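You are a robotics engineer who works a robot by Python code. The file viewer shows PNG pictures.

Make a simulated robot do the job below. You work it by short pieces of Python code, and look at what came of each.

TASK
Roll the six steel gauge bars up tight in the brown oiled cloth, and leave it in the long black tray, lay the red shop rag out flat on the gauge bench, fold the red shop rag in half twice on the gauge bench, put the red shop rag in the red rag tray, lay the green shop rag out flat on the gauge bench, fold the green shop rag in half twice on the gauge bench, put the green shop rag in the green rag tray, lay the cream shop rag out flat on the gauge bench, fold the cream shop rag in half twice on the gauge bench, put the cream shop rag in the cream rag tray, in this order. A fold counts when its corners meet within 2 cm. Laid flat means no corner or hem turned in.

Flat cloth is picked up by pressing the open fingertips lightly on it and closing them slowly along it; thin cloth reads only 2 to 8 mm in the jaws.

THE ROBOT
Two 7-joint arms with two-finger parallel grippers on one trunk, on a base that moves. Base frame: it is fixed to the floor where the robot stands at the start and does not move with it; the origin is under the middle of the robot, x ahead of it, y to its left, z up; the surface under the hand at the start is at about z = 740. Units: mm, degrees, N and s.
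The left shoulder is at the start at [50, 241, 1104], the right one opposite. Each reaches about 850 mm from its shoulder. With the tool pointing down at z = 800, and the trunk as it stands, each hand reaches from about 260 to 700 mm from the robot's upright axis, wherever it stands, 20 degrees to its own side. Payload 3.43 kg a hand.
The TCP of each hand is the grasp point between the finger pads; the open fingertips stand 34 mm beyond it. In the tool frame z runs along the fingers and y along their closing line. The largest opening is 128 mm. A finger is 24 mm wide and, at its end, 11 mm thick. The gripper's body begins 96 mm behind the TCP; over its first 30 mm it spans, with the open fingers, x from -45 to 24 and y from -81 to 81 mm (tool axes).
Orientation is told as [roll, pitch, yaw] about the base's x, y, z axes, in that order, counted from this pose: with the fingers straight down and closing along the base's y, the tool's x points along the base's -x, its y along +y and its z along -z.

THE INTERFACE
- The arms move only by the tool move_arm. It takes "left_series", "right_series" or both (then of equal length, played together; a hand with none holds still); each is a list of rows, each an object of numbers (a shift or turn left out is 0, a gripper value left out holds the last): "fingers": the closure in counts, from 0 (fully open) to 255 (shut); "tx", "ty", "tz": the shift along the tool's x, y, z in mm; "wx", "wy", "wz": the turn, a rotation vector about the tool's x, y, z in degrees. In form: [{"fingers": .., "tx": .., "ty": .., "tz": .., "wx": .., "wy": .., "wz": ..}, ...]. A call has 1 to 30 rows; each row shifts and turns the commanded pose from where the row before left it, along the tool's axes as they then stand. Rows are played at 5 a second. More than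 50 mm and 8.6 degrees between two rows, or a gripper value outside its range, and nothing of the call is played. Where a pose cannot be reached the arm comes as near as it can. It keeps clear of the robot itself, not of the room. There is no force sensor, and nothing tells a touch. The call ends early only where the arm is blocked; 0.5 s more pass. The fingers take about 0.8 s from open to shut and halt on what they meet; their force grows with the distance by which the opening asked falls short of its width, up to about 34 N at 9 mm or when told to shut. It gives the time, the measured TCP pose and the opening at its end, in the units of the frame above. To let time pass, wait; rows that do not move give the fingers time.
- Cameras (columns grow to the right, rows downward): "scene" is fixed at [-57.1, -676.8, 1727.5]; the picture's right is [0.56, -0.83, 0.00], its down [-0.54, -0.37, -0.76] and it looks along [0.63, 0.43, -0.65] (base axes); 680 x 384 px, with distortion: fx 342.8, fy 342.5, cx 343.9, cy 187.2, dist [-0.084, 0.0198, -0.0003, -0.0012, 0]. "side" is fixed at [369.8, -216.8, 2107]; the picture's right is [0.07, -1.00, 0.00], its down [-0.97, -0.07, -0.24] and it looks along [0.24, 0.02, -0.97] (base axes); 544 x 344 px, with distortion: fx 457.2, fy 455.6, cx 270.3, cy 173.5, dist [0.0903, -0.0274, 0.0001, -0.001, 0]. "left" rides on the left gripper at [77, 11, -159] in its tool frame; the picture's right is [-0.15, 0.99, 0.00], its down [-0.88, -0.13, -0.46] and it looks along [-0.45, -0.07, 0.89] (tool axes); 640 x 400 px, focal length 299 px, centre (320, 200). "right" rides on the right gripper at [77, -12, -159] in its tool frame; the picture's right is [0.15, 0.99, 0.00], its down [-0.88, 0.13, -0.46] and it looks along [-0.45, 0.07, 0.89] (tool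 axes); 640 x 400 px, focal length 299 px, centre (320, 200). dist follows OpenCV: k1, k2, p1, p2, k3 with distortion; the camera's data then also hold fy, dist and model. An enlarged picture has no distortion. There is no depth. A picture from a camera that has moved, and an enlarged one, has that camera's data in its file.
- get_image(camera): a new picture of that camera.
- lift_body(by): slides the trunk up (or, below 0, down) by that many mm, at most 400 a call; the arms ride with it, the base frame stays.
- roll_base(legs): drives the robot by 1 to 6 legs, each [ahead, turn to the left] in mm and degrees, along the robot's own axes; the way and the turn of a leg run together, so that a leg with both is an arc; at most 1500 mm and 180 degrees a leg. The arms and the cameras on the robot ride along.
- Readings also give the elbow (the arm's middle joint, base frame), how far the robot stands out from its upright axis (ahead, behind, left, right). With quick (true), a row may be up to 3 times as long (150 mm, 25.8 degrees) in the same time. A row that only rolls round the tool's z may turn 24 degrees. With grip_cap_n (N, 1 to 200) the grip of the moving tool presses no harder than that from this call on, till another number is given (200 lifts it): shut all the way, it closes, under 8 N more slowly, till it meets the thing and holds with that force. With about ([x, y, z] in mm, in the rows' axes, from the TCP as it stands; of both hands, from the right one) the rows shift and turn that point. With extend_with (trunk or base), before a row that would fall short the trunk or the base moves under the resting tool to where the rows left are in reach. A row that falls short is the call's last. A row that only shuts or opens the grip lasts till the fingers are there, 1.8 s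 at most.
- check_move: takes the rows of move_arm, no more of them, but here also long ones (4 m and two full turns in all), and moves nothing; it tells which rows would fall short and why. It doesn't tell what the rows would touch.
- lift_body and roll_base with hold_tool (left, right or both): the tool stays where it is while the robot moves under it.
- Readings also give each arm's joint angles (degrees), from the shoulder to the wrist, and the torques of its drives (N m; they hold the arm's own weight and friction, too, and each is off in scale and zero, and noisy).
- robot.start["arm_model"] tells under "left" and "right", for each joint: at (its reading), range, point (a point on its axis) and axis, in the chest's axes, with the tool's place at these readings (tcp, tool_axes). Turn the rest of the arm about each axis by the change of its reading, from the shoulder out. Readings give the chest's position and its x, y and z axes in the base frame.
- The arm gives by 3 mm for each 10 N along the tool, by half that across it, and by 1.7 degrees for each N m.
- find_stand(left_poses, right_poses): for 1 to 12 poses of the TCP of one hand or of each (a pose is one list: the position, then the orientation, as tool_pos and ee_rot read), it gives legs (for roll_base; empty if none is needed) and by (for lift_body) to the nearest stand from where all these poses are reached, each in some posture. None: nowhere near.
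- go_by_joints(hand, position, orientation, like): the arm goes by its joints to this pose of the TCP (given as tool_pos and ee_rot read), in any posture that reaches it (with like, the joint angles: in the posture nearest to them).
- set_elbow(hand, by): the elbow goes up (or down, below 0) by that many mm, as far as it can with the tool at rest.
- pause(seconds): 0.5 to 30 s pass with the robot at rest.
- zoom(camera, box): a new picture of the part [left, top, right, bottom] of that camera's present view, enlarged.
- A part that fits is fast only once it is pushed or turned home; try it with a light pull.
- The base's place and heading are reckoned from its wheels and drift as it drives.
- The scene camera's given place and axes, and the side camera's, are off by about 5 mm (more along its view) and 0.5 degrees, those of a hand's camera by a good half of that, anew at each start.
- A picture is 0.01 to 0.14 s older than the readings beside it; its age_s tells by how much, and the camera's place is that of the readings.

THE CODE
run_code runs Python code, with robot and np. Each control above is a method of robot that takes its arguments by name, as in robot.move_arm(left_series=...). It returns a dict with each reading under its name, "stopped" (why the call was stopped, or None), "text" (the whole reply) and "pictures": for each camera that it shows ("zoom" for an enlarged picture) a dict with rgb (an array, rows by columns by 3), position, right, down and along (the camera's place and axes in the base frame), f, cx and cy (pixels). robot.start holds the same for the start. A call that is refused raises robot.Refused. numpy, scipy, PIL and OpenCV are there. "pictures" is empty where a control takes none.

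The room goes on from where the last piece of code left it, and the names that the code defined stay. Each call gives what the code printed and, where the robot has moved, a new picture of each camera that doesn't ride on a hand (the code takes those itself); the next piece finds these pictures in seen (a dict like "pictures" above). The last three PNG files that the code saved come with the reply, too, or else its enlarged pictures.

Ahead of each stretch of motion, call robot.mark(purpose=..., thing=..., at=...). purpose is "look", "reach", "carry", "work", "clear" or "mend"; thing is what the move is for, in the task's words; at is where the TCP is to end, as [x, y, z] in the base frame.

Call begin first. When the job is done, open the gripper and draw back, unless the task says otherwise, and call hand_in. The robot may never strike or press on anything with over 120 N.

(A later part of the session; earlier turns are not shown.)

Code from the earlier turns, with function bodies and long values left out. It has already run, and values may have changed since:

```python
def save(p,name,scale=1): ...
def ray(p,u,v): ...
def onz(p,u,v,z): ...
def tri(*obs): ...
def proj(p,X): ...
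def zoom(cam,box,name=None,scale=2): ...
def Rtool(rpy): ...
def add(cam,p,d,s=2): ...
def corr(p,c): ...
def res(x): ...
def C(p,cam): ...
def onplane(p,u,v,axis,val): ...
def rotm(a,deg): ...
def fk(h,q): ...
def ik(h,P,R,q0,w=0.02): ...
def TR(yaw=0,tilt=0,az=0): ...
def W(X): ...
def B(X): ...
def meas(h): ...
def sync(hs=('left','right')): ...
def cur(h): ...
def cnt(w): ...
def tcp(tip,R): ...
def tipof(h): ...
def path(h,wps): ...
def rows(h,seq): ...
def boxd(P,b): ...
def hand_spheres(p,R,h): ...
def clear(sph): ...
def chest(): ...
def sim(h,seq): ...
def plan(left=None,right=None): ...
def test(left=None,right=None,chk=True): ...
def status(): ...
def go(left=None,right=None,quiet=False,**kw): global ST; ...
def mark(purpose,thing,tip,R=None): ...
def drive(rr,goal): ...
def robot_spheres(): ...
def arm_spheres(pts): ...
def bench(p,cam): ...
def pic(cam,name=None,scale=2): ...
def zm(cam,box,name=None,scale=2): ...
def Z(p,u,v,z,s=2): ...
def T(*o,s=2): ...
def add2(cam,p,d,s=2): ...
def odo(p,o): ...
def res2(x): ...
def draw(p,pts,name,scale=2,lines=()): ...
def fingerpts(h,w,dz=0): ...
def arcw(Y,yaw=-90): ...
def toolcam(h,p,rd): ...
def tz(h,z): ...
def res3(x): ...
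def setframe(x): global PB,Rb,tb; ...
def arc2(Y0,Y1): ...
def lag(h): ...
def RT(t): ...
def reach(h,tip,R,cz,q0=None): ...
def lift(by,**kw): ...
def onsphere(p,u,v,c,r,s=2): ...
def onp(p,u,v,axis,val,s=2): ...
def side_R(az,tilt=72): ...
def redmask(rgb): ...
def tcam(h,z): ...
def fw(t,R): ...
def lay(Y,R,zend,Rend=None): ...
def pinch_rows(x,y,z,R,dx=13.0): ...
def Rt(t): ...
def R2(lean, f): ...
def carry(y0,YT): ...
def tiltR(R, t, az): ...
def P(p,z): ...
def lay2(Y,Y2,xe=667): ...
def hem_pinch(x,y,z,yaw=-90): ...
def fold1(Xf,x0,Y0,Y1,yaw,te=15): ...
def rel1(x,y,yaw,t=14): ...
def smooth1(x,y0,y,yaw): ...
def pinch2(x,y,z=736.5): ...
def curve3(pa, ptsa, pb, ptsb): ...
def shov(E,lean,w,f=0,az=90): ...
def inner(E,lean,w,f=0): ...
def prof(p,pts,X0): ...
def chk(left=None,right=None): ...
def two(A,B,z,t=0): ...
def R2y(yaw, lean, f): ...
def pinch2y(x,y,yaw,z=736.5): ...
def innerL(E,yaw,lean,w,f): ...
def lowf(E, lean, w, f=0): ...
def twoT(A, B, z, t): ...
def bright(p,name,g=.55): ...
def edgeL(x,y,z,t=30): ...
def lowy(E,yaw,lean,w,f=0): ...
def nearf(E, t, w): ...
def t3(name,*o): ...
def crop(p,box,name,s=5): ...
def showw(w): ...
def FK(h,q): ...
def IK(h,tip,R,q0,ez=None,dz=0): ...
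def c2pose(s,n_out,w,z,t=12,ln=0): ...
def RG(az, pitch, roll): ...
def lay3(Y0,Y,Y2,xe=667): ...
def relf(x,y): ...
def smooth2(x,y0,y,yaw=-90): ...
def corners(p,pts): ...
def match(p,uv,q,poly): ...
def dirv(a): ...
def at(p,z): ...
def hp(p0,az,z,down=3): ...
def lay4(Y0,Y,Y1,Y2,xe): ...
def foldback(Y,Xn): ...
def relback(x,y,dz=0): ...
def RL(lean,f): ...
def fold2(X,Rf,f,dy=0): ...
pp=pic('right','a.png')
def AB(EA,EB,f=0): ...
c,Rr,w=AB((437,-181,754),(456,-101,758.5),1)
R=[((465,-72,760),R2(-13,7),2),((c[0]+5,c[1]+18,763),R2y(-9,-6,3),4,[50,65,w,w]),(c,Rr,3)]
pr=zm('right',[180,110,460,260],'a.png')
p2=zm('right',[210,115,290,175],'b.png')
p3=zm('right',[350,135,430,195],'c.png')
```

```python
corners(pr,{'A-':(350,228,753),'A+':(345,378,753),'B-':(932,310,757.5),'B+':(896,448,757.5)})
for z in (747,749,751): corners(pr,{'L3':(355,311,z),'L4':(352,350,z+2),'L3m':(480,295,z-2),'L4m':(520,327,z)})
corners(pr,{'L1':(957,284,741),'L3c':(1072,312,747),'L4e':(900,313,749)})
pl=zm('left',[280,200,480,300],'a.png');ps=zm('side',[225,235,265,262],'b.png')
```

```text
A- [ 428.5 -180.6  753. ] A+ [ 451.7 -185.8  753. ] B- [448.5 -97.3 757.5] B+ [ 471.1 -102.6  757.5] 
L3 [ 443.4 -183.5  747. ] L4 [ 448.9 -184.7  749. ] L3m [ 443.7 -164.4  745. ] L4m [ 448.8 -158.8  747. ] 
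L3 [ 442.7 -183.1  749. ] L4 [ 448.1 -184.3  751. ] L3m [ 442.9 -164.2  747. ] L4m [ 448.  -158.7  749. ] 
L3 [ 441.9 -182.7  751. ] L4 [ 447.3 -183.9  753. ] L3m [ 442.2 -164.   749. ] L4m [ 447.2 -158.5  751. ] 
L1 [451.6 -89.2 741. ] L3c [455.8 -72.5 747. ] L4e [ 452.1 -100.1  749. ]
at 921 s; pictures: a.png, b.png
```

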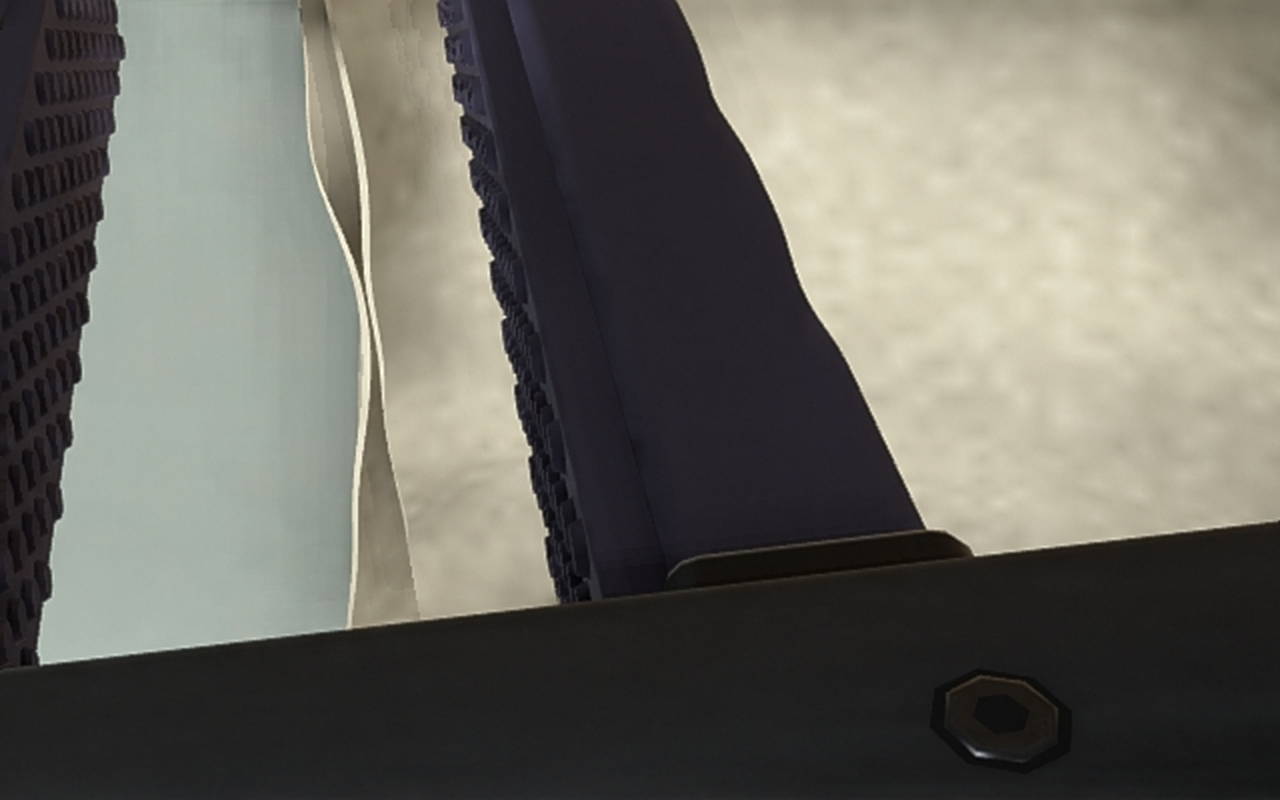

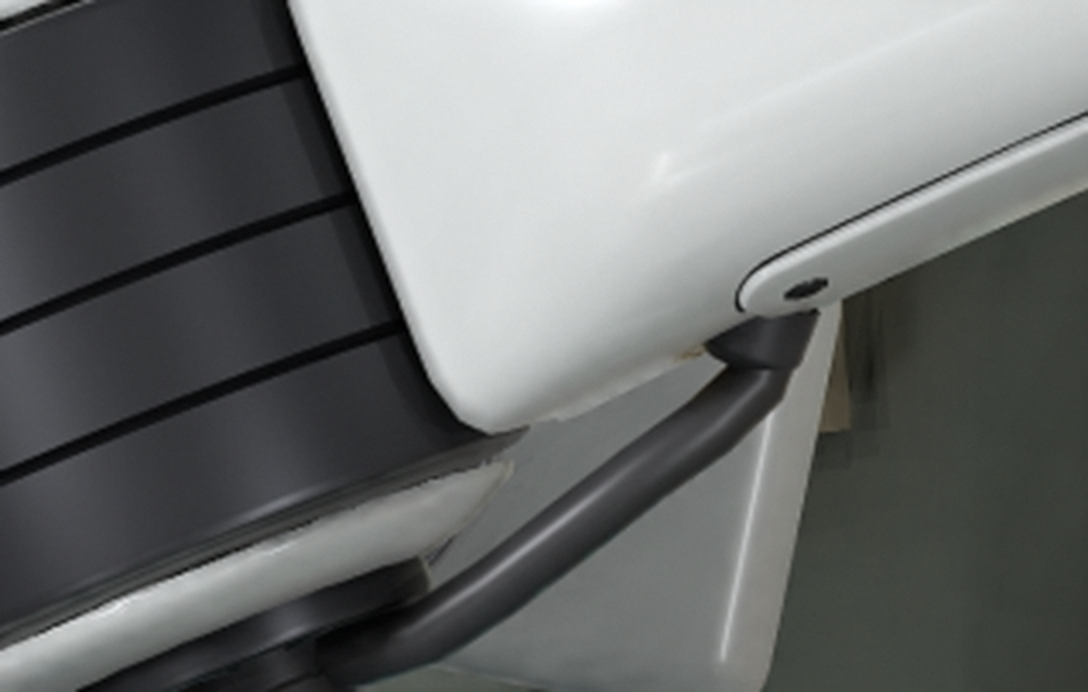

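```python
c1,R1,w1=AB((432,-181,754),(456,-101,757),1)
c2,R2_,w2=AB((432,-181,742),(456,-101,747.8),0)
print(w,w1,w2)
R=[(c1,R1,2),(c2,R2_,3),(None,None,1)]
mark('mend','cream shop rag',c2,R2_)
go(None,R)
pr=zm('right',[180,110,460,260],'a.png');p2=zm('right',[210,130,290,190],'b.png');p3=zm('right',[350,135,430,195],'c.png')
```

```text
82.34834546000302 83.57631243360764 83.72359285171653
t 922.4
left tip [567.9 -82.9 751.3] err [-0.6  0.9  0.7] 0.5deg w 34.1 elbow [ 497.  123. 1111.] q [  77.   27. -105.   99.   74.  -86. -104.]
right tip [ 445.6 -140.8  746.3] err [1.7 0.3 1.4] 0.3deg w 82.5 elbow [ 512. -436. 1102.] q [  76.   -5. -110.   98. -110.   71.  -54.]
at 922 s; pictures: scene, side, a.png, b.png, c.png
```

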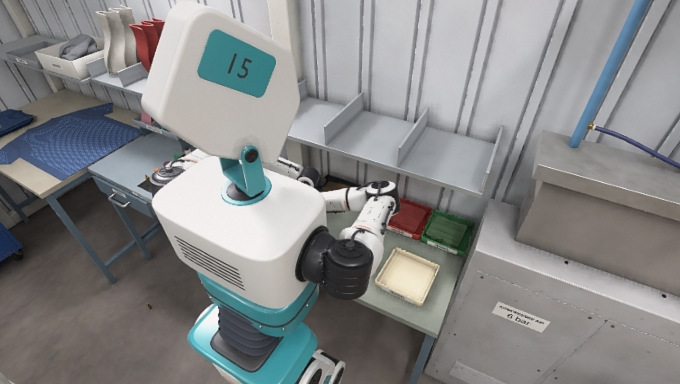

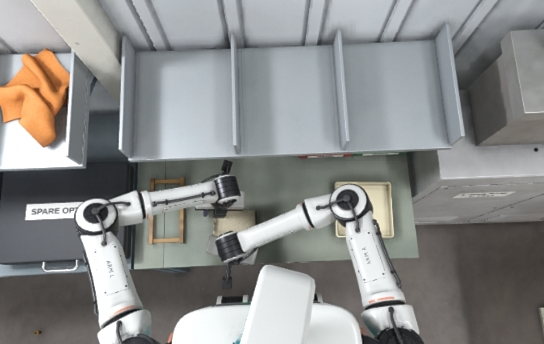

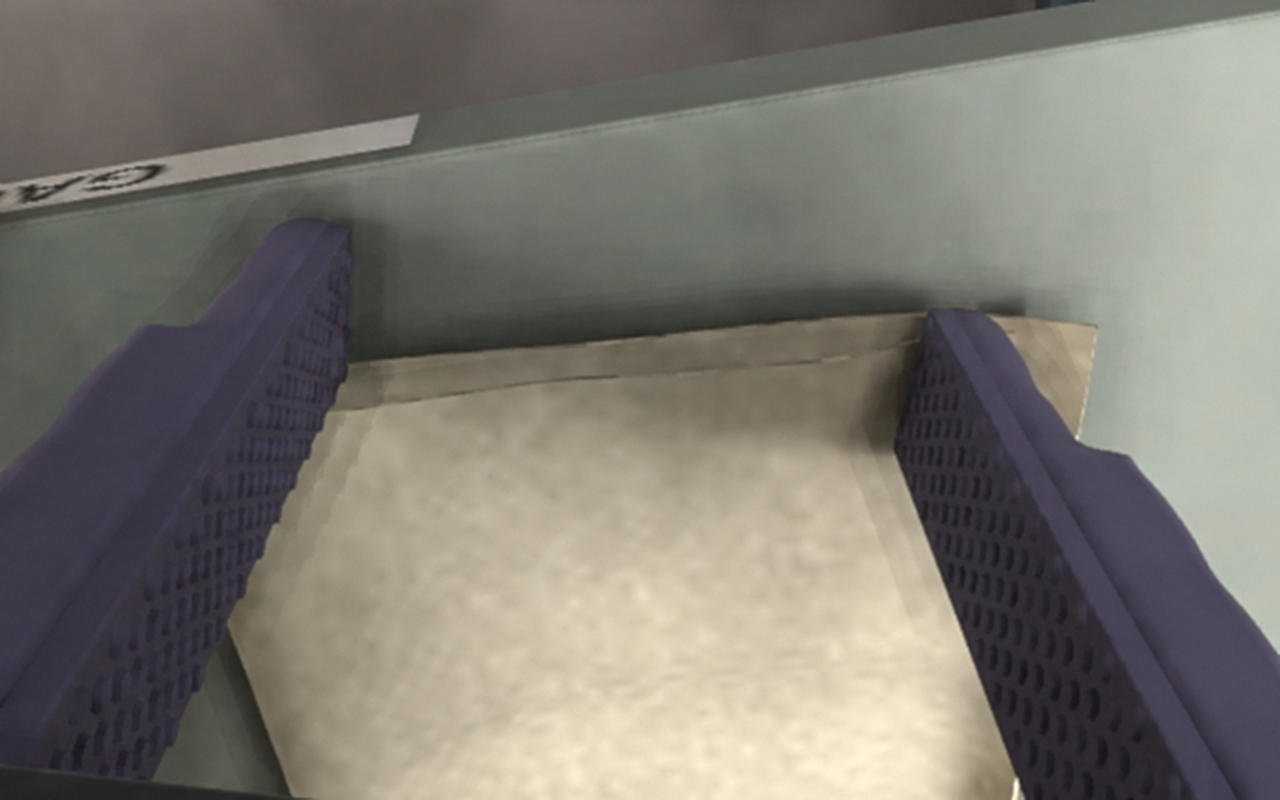

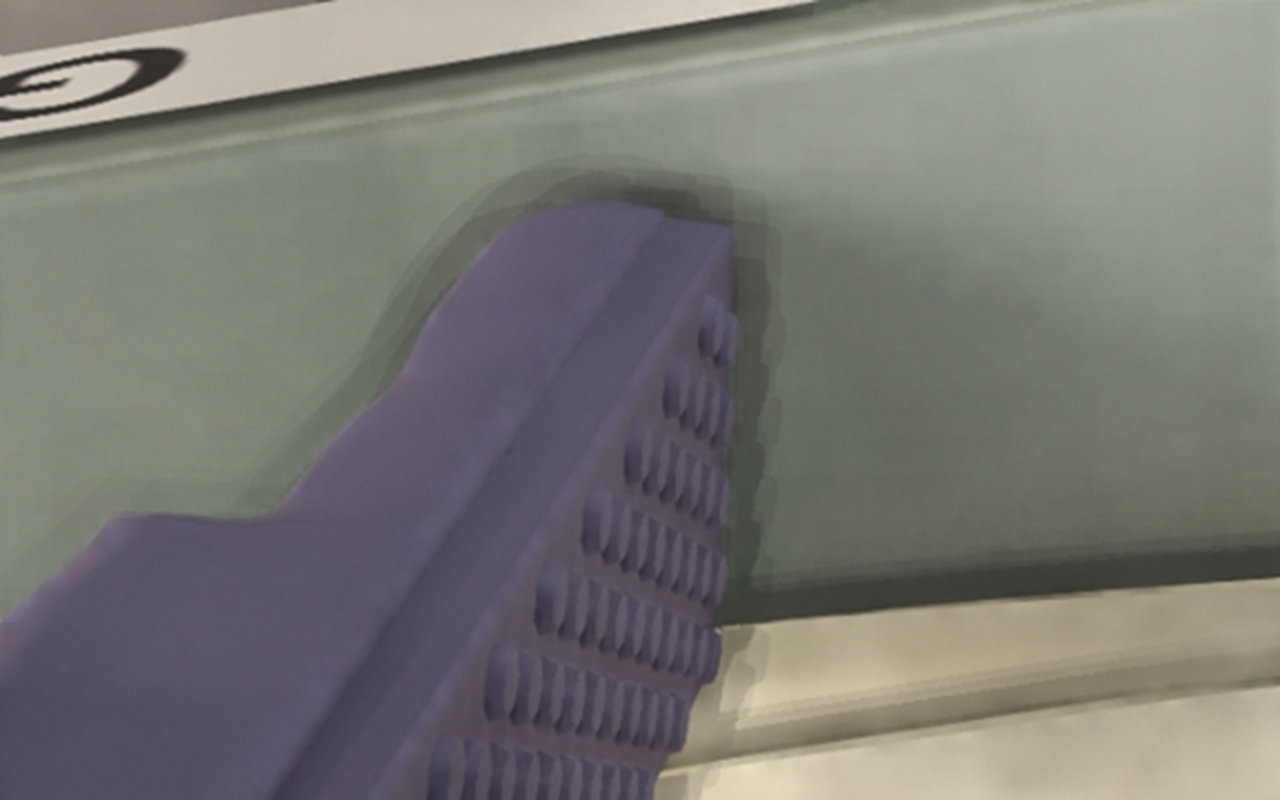

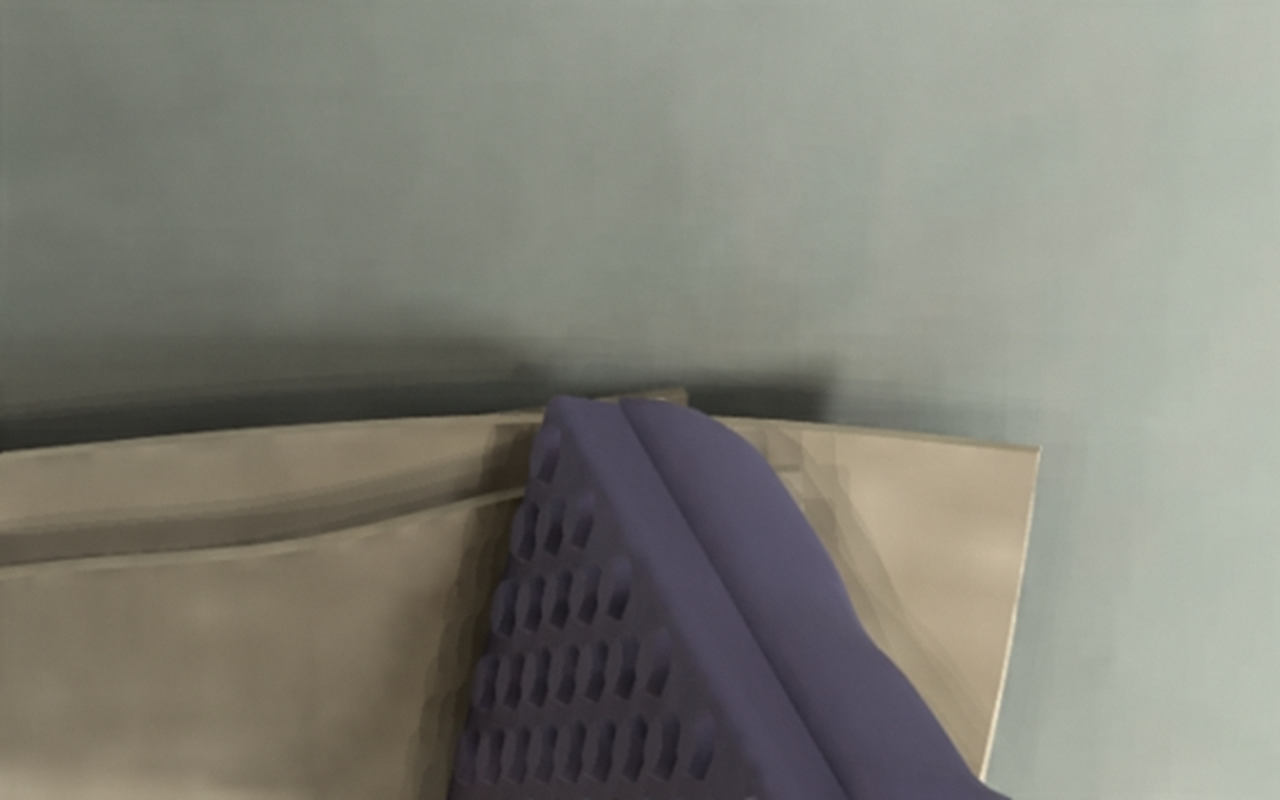

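```python
c3,R3,w3=AB((432.5,-181,741),(456,-101,745.3),0)
c4,R4,w4=AB((433.5,-190.5,741),(456,-101,745.3),0)
R=[(c3,R3,2),(None,None,1,85.7),(c4,R4,3,[89,92.2,92.2]),(None,None,2)]
mark('mend','cream shop rag',c4,R4)
go(None,R)
pr=zm('right',[180,110,460,260],'a.png');p2=zm('right',[200,130,280,190],'b.png');p3=zm('right',[350,135,430,195],'c.png')
```

```text
t 924.1
left tip [567.8 -82.7 751.2] err [-0.6  1.1  0.6] 0.5deg w 34.1 elbow [ 497.  123. 1111.] q [  77.   27. -105.   99.   74.  -86. -104.]
right tip [ 445.3 -144.   744.5] err [0.7 1.9 1.3] 0.5deg w 91.7 elbow [ 512. -435. 1104.] q [  76.   -6. -110.   98. -108.   72.  -57.]
at 924 s; pictures: scene, side, a.png, b.png, c.png
```

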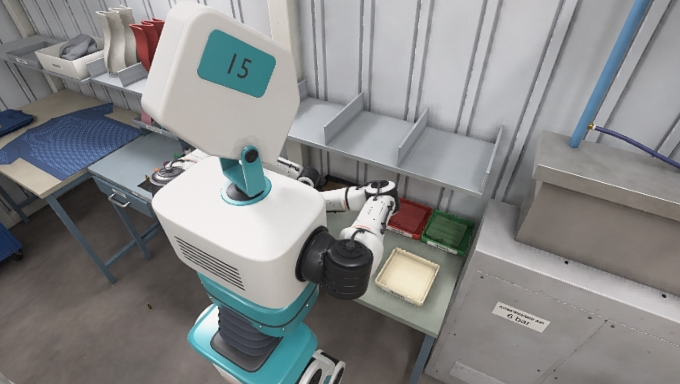

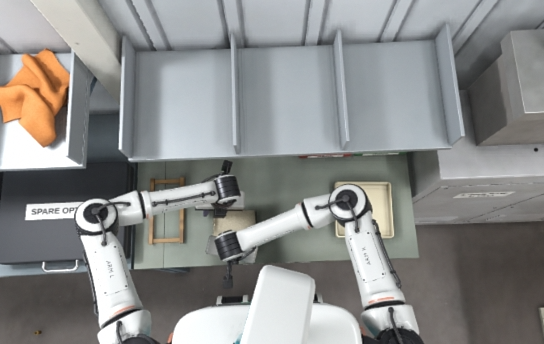

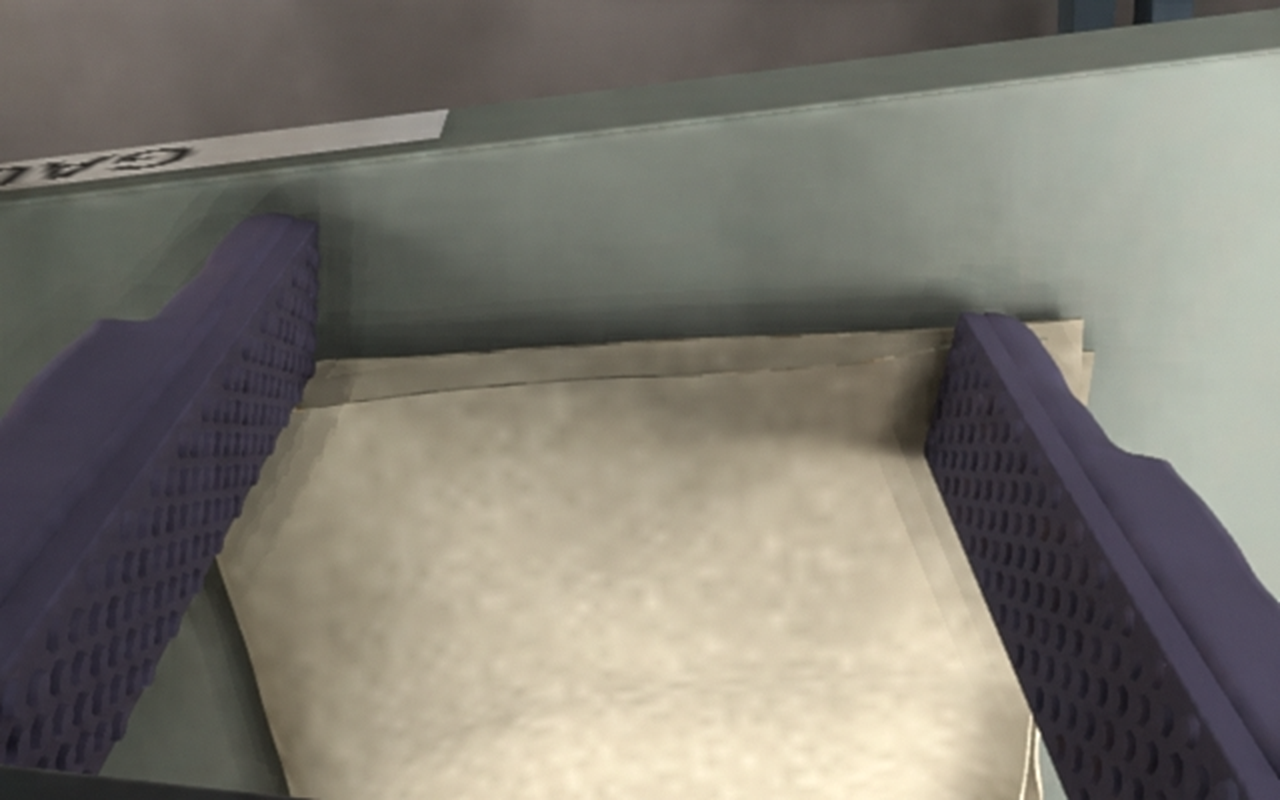

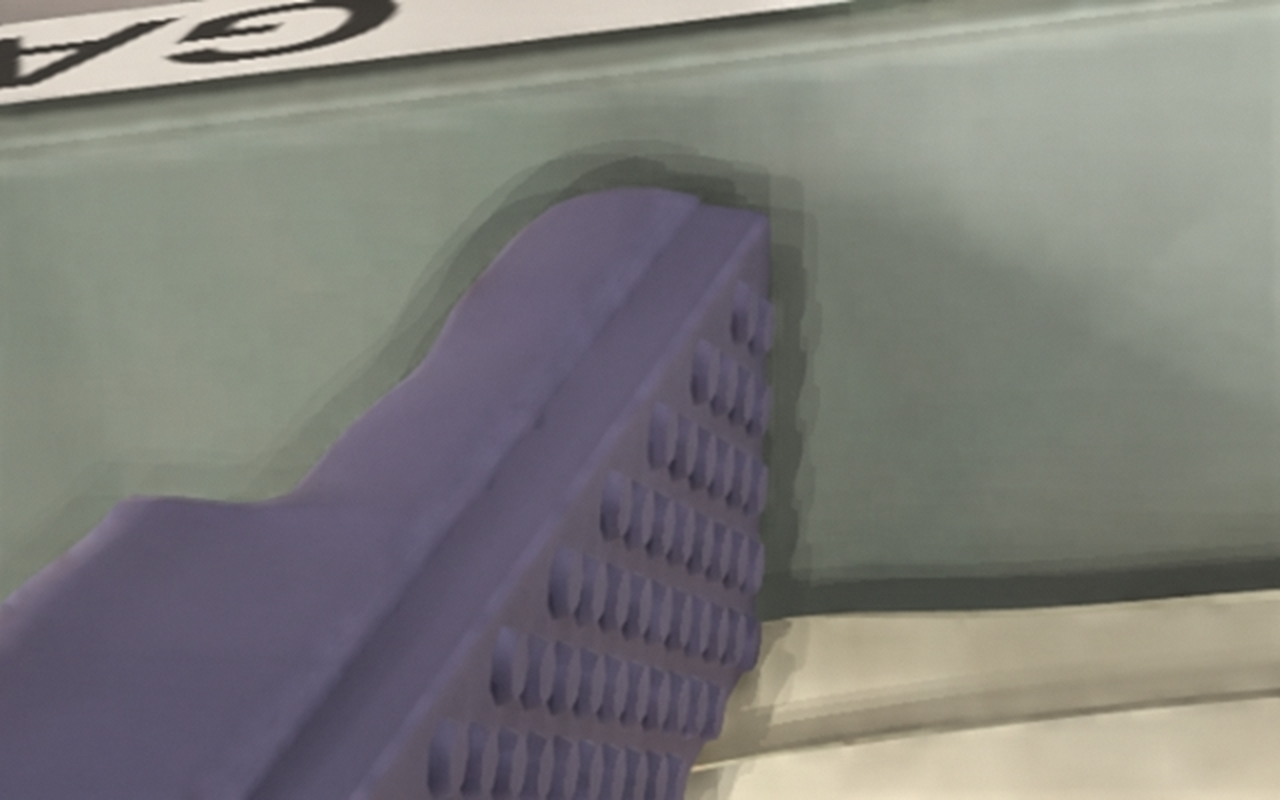

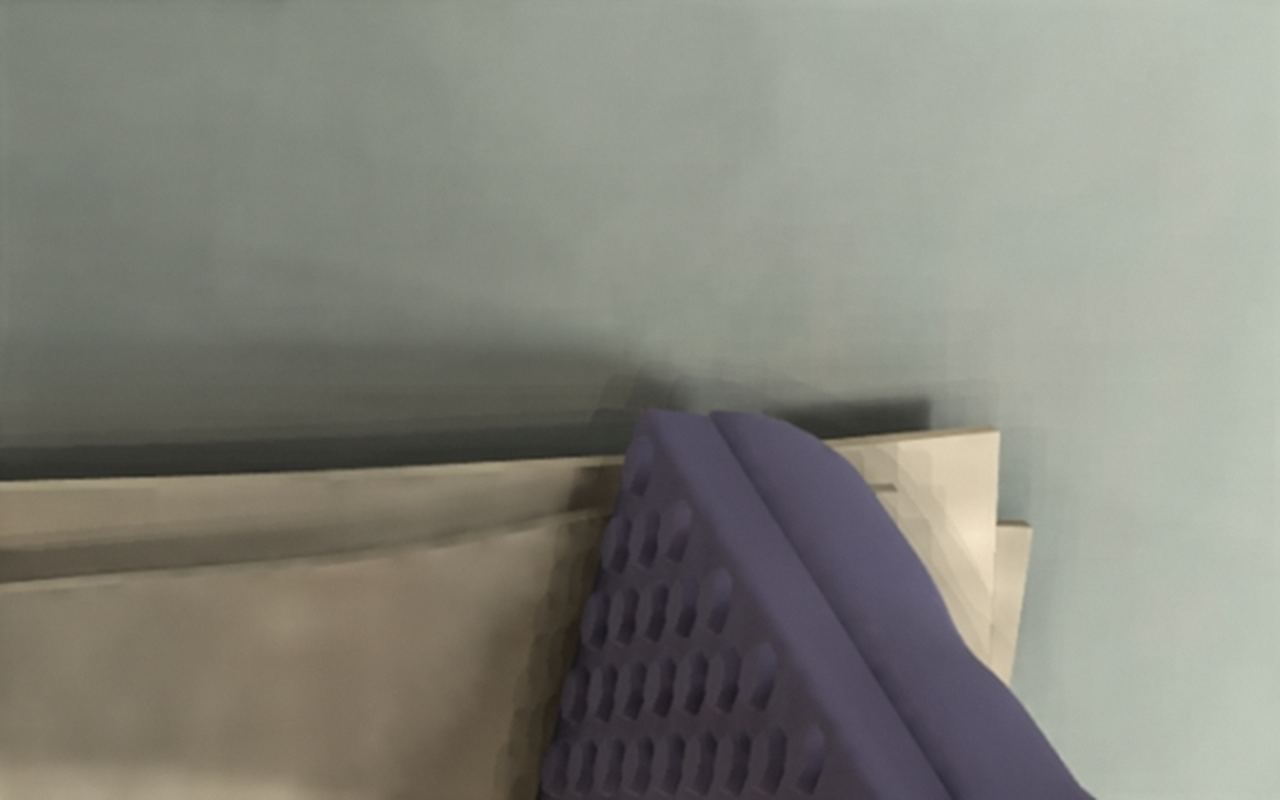

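```python
corners(p3,{'L3':(999,431,747),'L2':(1032,526,743),'L4':(897,489,748)})
corners(pr,{'L3edge':(320,362,743),'L4edge':(300,409,747),'spine':(220,570,748)})
pl=zm('left',[220,130,460,290],'a.png')
```

```text
L3 [449.2 -77.4 747. ] L2 [456.5 -74.  743. ] L4 [451.3 -82.9 748. ] 
L3edge [ 443.3 -191.2  743. ] L4edge [ 448.9 -194.7  747. ] spine [ 474.2 -213.   748. ]
at 924 s; pictures: a.png
```

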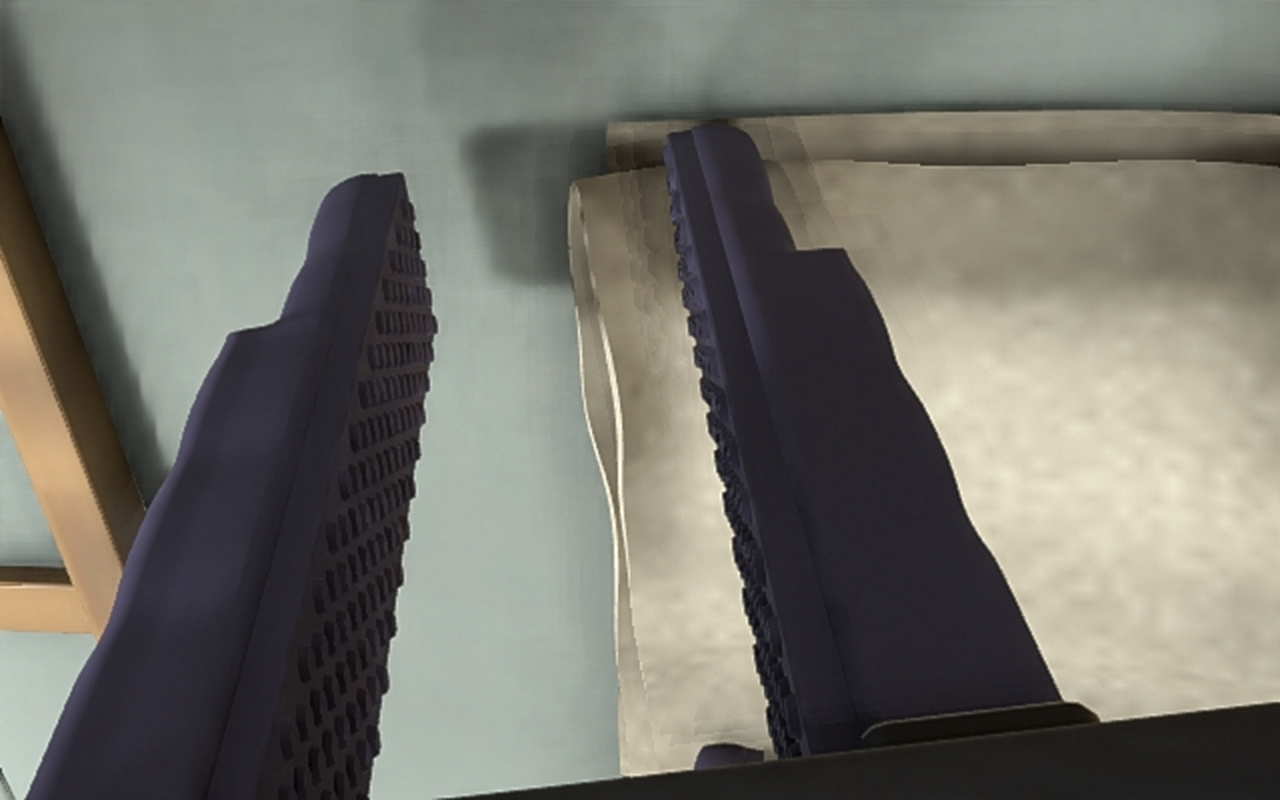

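```python
ca,Ra,_=AB((434,-190,754),(456,-101,757),0)
cb,Rb_,_=AB((461,-182,756),(467,-91,765),3)
cc,Rc_,_=AB((463,-182,742.6),(467,-91,754),3)
cd,Rd,_=AB((463,-190,742.6),(467,-99,754),3)
R=[(ca,Ra,2),(cb,Rb_,3),(cc,Rc_,3),(cd,Rd,3),(None,None,1)]
test(None,R)
mark('mend','cream shop rag',cd,Rd)
go(None,R)
pr=zm('right',[180,110,460,260],'a.png');p3=zm('right',[350,125,450,195],'c.png');pp=pic('right','b.png')
```

```text
sim right ik err 0.0 clearance (57, 'shelf', 19, 10) q end [  78.   -2. -111.  101. -112.   67.  -68.] j4 98.0 101.0 |j6| 73.0 |j7| 68.0
  right 12 rows, max step 9.3 mm 3.8 deg
  hand-hand gap (27, 5)
   every row is in reach
t 926.8
left tip [567.8 -82.7 751.2] err [-0.6  1.1  0.6] 0.5deg w 34.1 elbow [ 497.  123. 1111.] q [  77.   27. -105.   99.   74.  -86. -104.]
right tip [ 465.9 -143.8  750.3] err [1.1 1.  2.1] 0.6deg w 91.9 elbow [ 519. -451. 1113.] q [  78.   -2. -111.  100. -111.   68.  -69.]
at 927 s; pictures: scene, side, a.png, c.png, b.png
```

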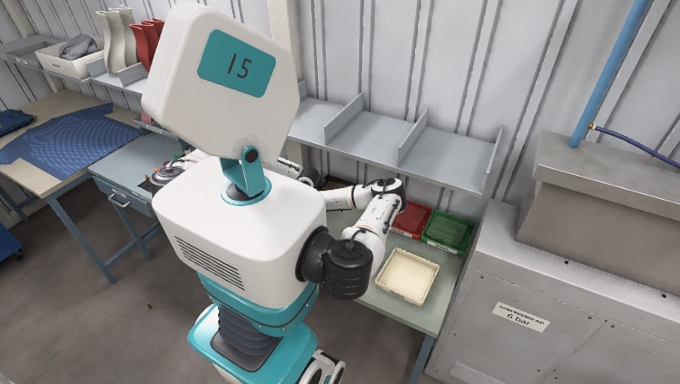

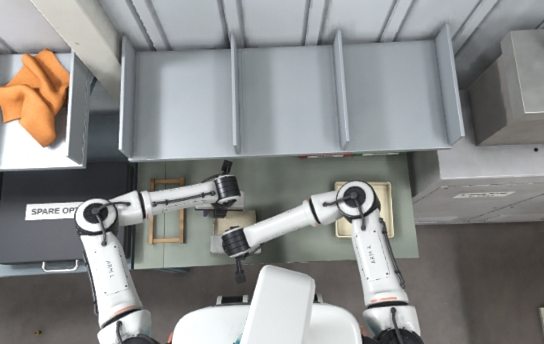

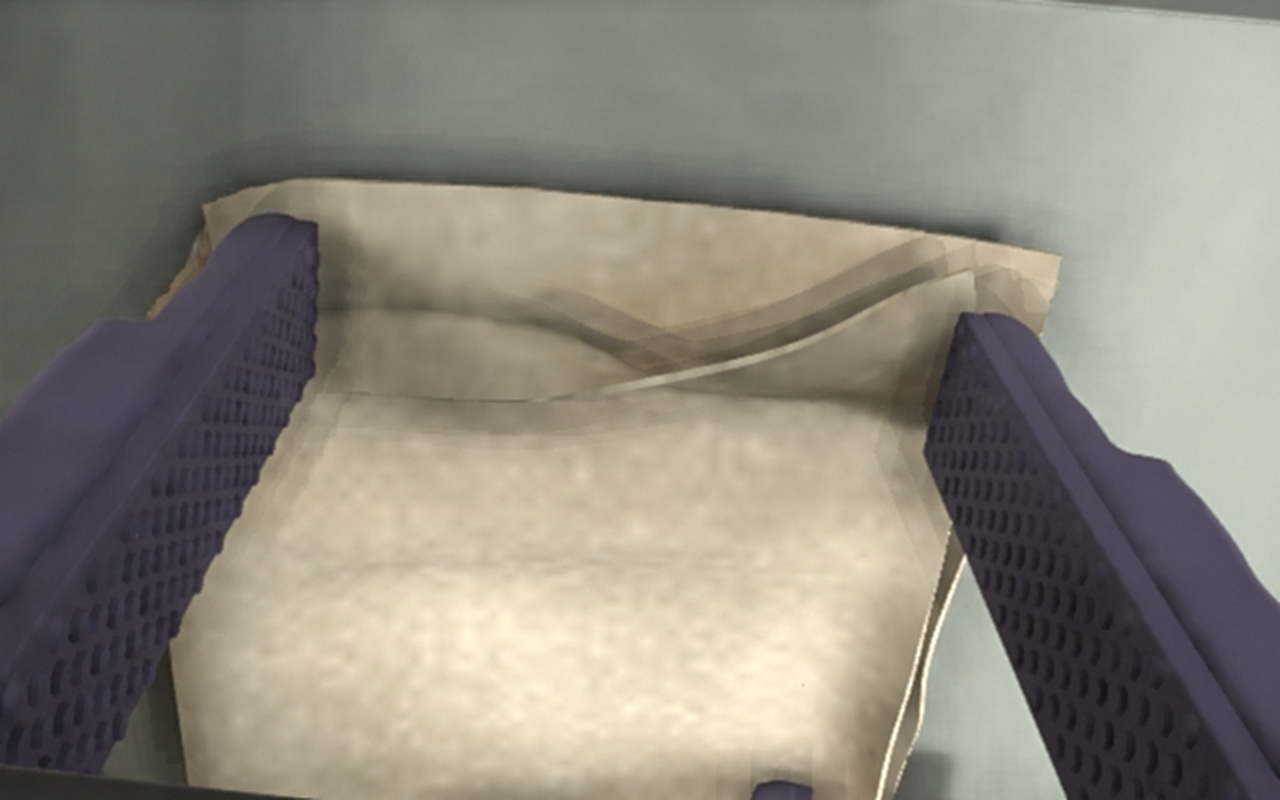

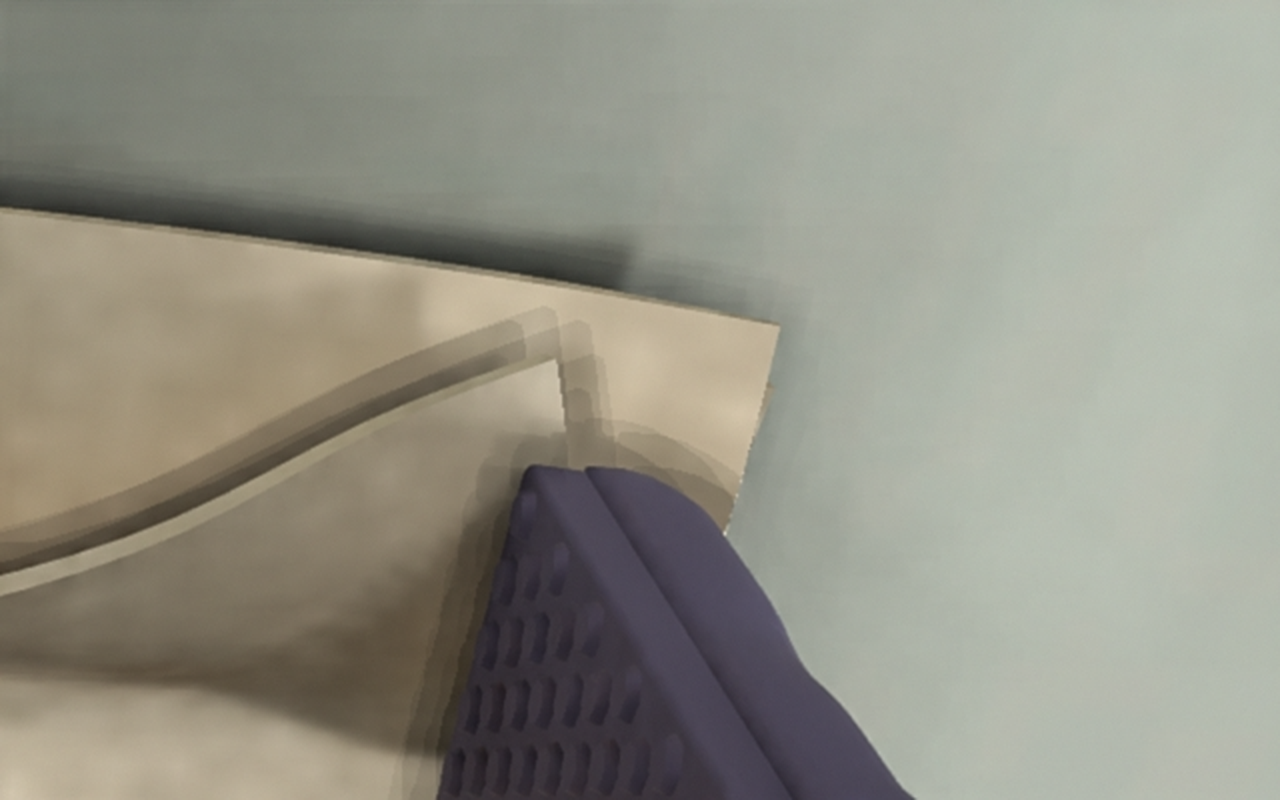

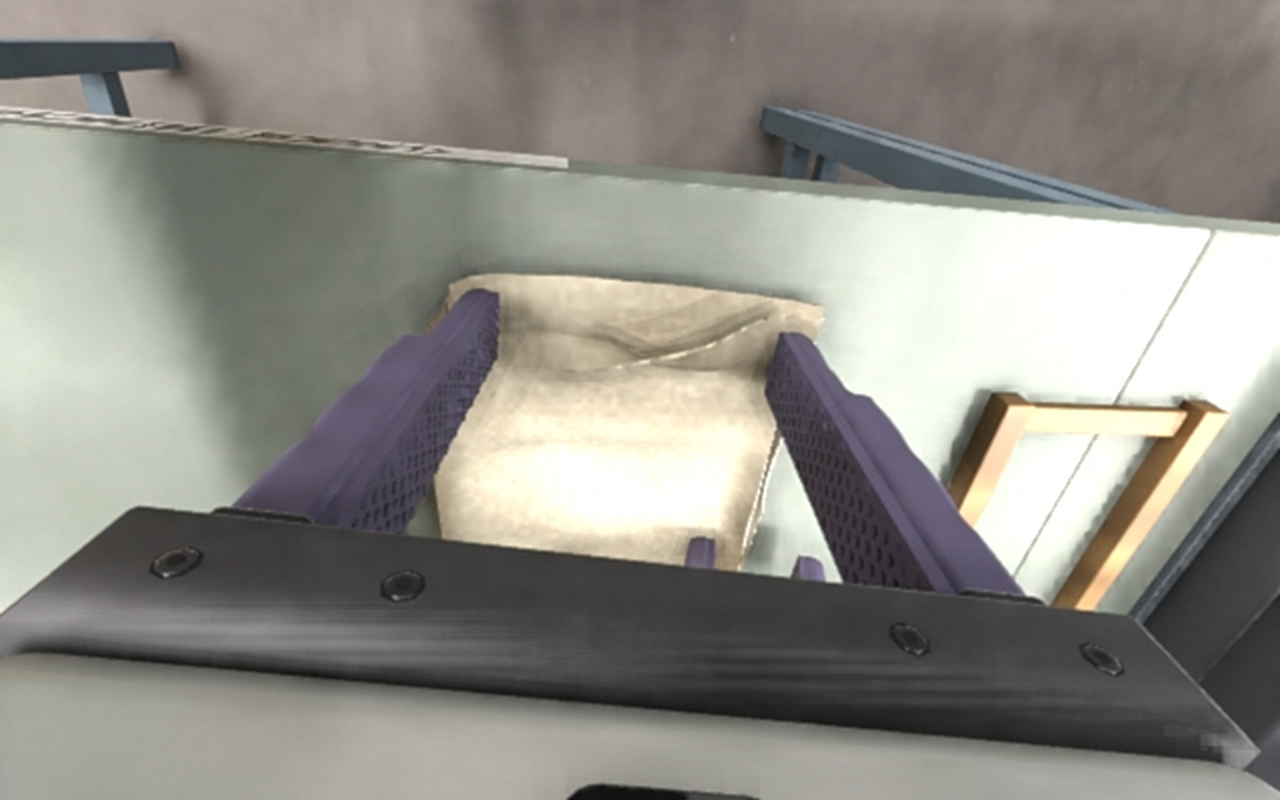

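```python
corners(p3,{'L3':(780,324,746),'L2':(774,388,743),'L4':(555,358,750)})
corners(pr,{'foldline':(340,310,747),'hem':(340,393,748),'L3edge':(340,180,745),'inner apex':(203,207,745)})
ce,Re,_=AB((463,-190,746.5),(467,-99,759),3)
cf,Rf_,_=AB((452,-190,748.5),(456,-99,761),3)
cg,Rg,_=AB((434,-190,751.5),(442,-99,764),3)
R=[(ce,Re,2),(cf,Rf_,3),(cg,Rg,4),(None,None,1)]
test(None,R)
mark('mend','cream shop rag',cg,Rg)
go(None,R)
pr=zm('right',[180,110,460,260],'a.png');p3=zm('right',[350,145,450,215],'c.png');pp=pic('right','b.png')
```

```text
L3 [450.9 -77.4 746. ] L2 [456.3 -75.2 743. ] L4 [452.5 -92.9 750. ] 
foldline [ 465.9 -185.9  747. ] hem [ 479.1 -185.9  748. ] L3edge [ 446.8 -185.9  745. ] inner apex [ 452.1 -204.9  745. ] 
 sim right ik err 0.0 clearance (57, 'shelf', 19, 0) q end [  78.   -3. -111.  106. -115.   69.  -60.] j4 102.0 106.0 |j6| 69.0 |j7| 68.0
  right 10 rows, max step 5.4 mm 0.6 deg
  hand-hand gap (31, 0)
   every row is in reach
t 928.9
left tip [567.8 -82.7 751.3] err [-0.6  1.1  0.7] 0.5deg w 34.1 elbow [ 497.  123. 1111.] q [  77.   27. -105.   99.   74.  -86. -104.]
right tip [ 440.5 -145.1  757.4] err [ 2.6 -0.5 -0.3] 0.3deg w 92.5 elbow [ 518. -453. 1113.] q [  78.   -2. -111.  106. -114.   69.  -60.]
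at 929 s; pictures: scene, side, a.png, c.png, b.png
```

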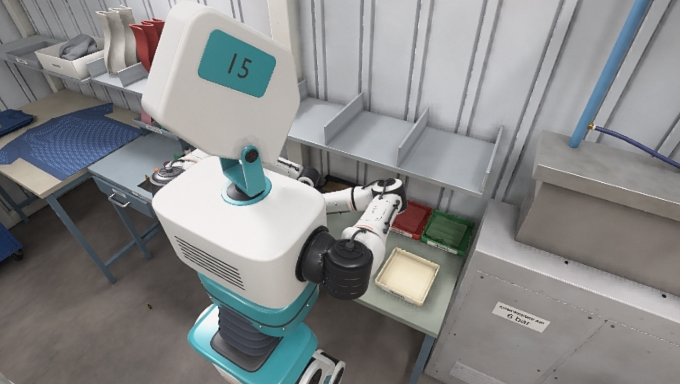

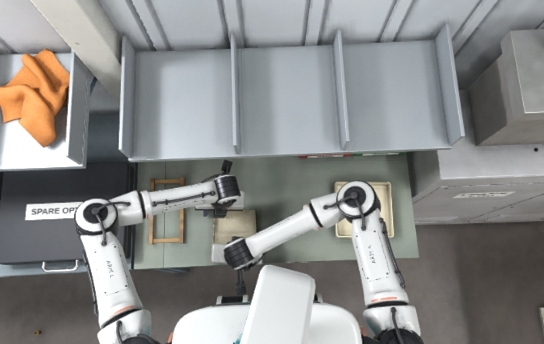

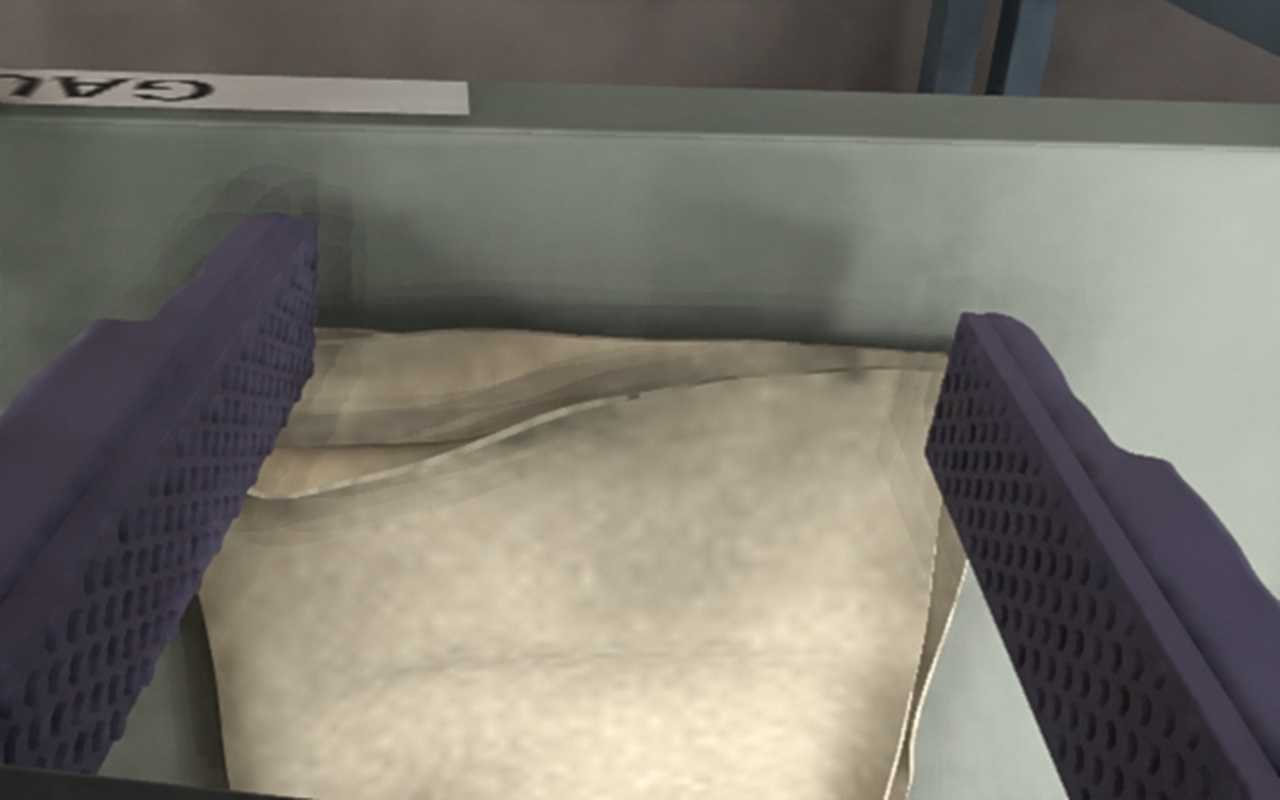

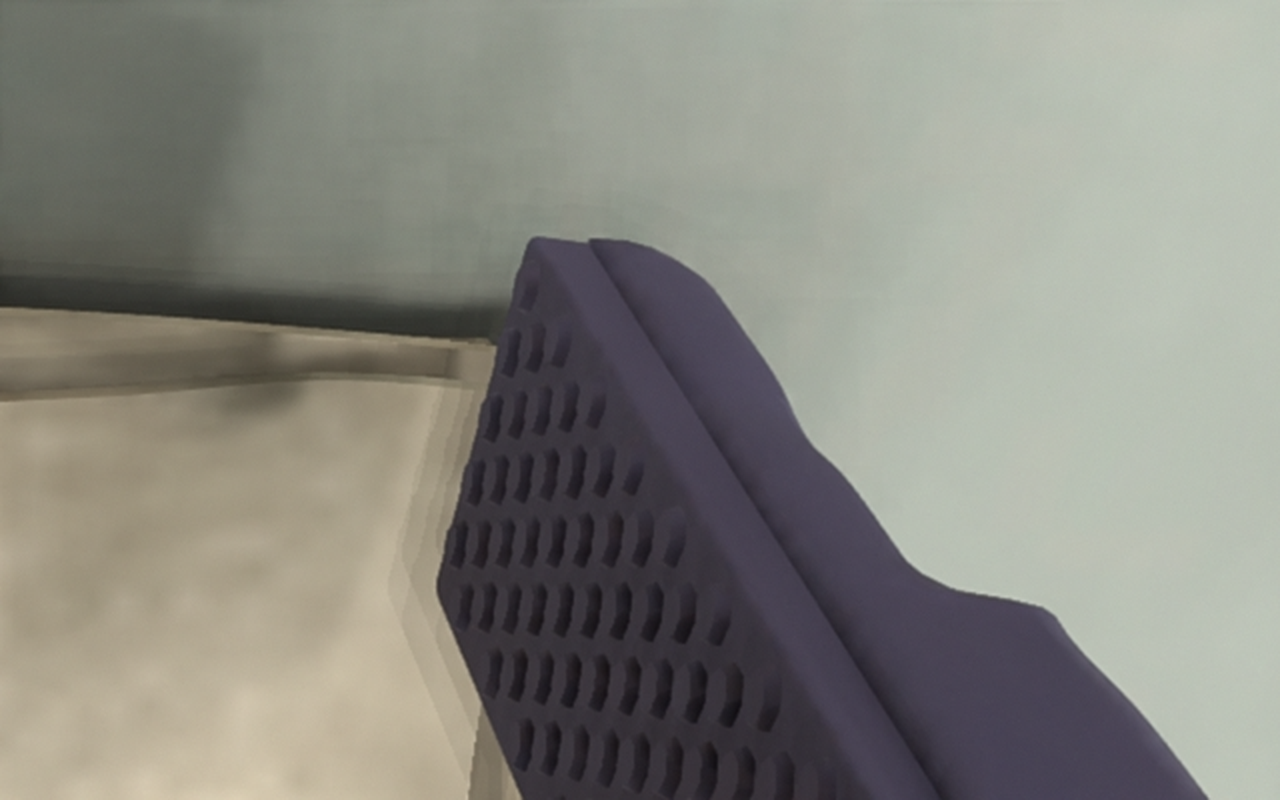

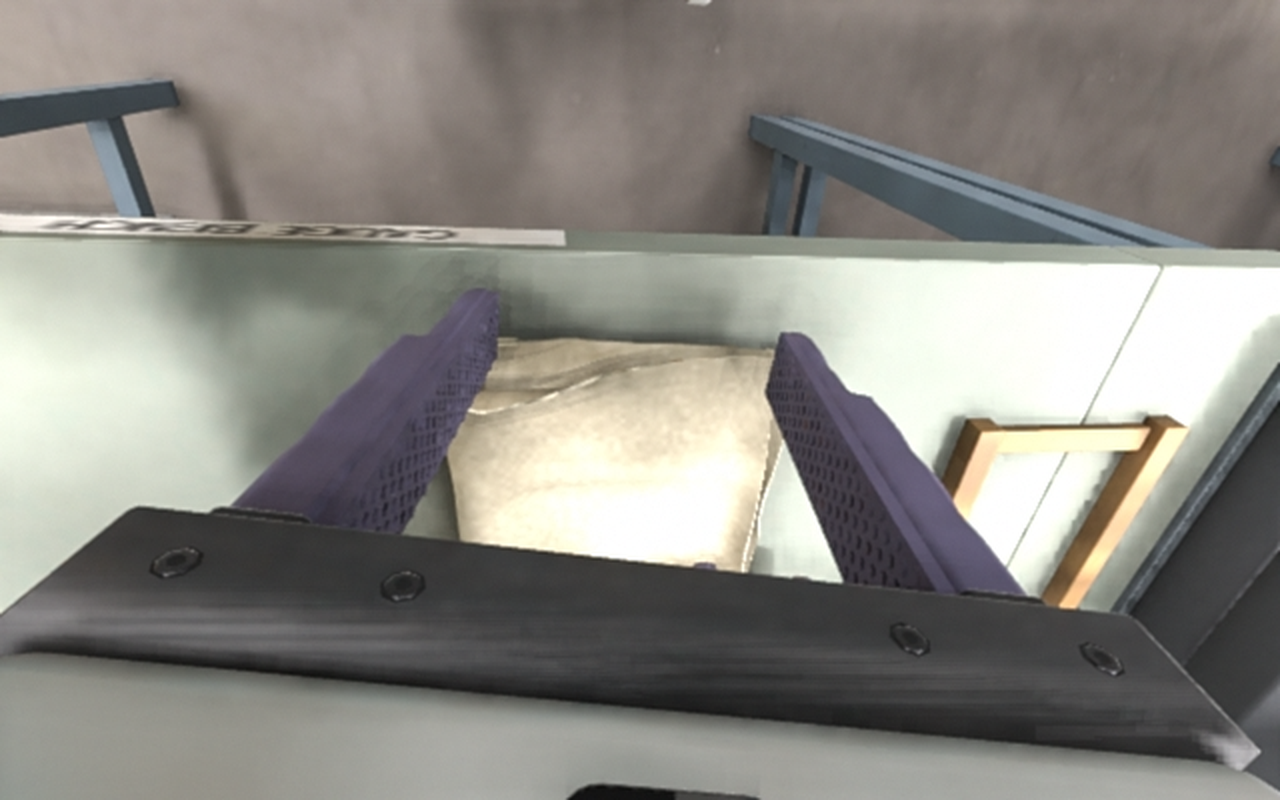

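```python
ps=zm('side',[210,205,270,260],'a.png');pl=pic('left','b.png');p2=zm('right',[210,160,310,230],'c.png')
```

```text
at 929 s; pictures: a.png, b.png, c.png
```

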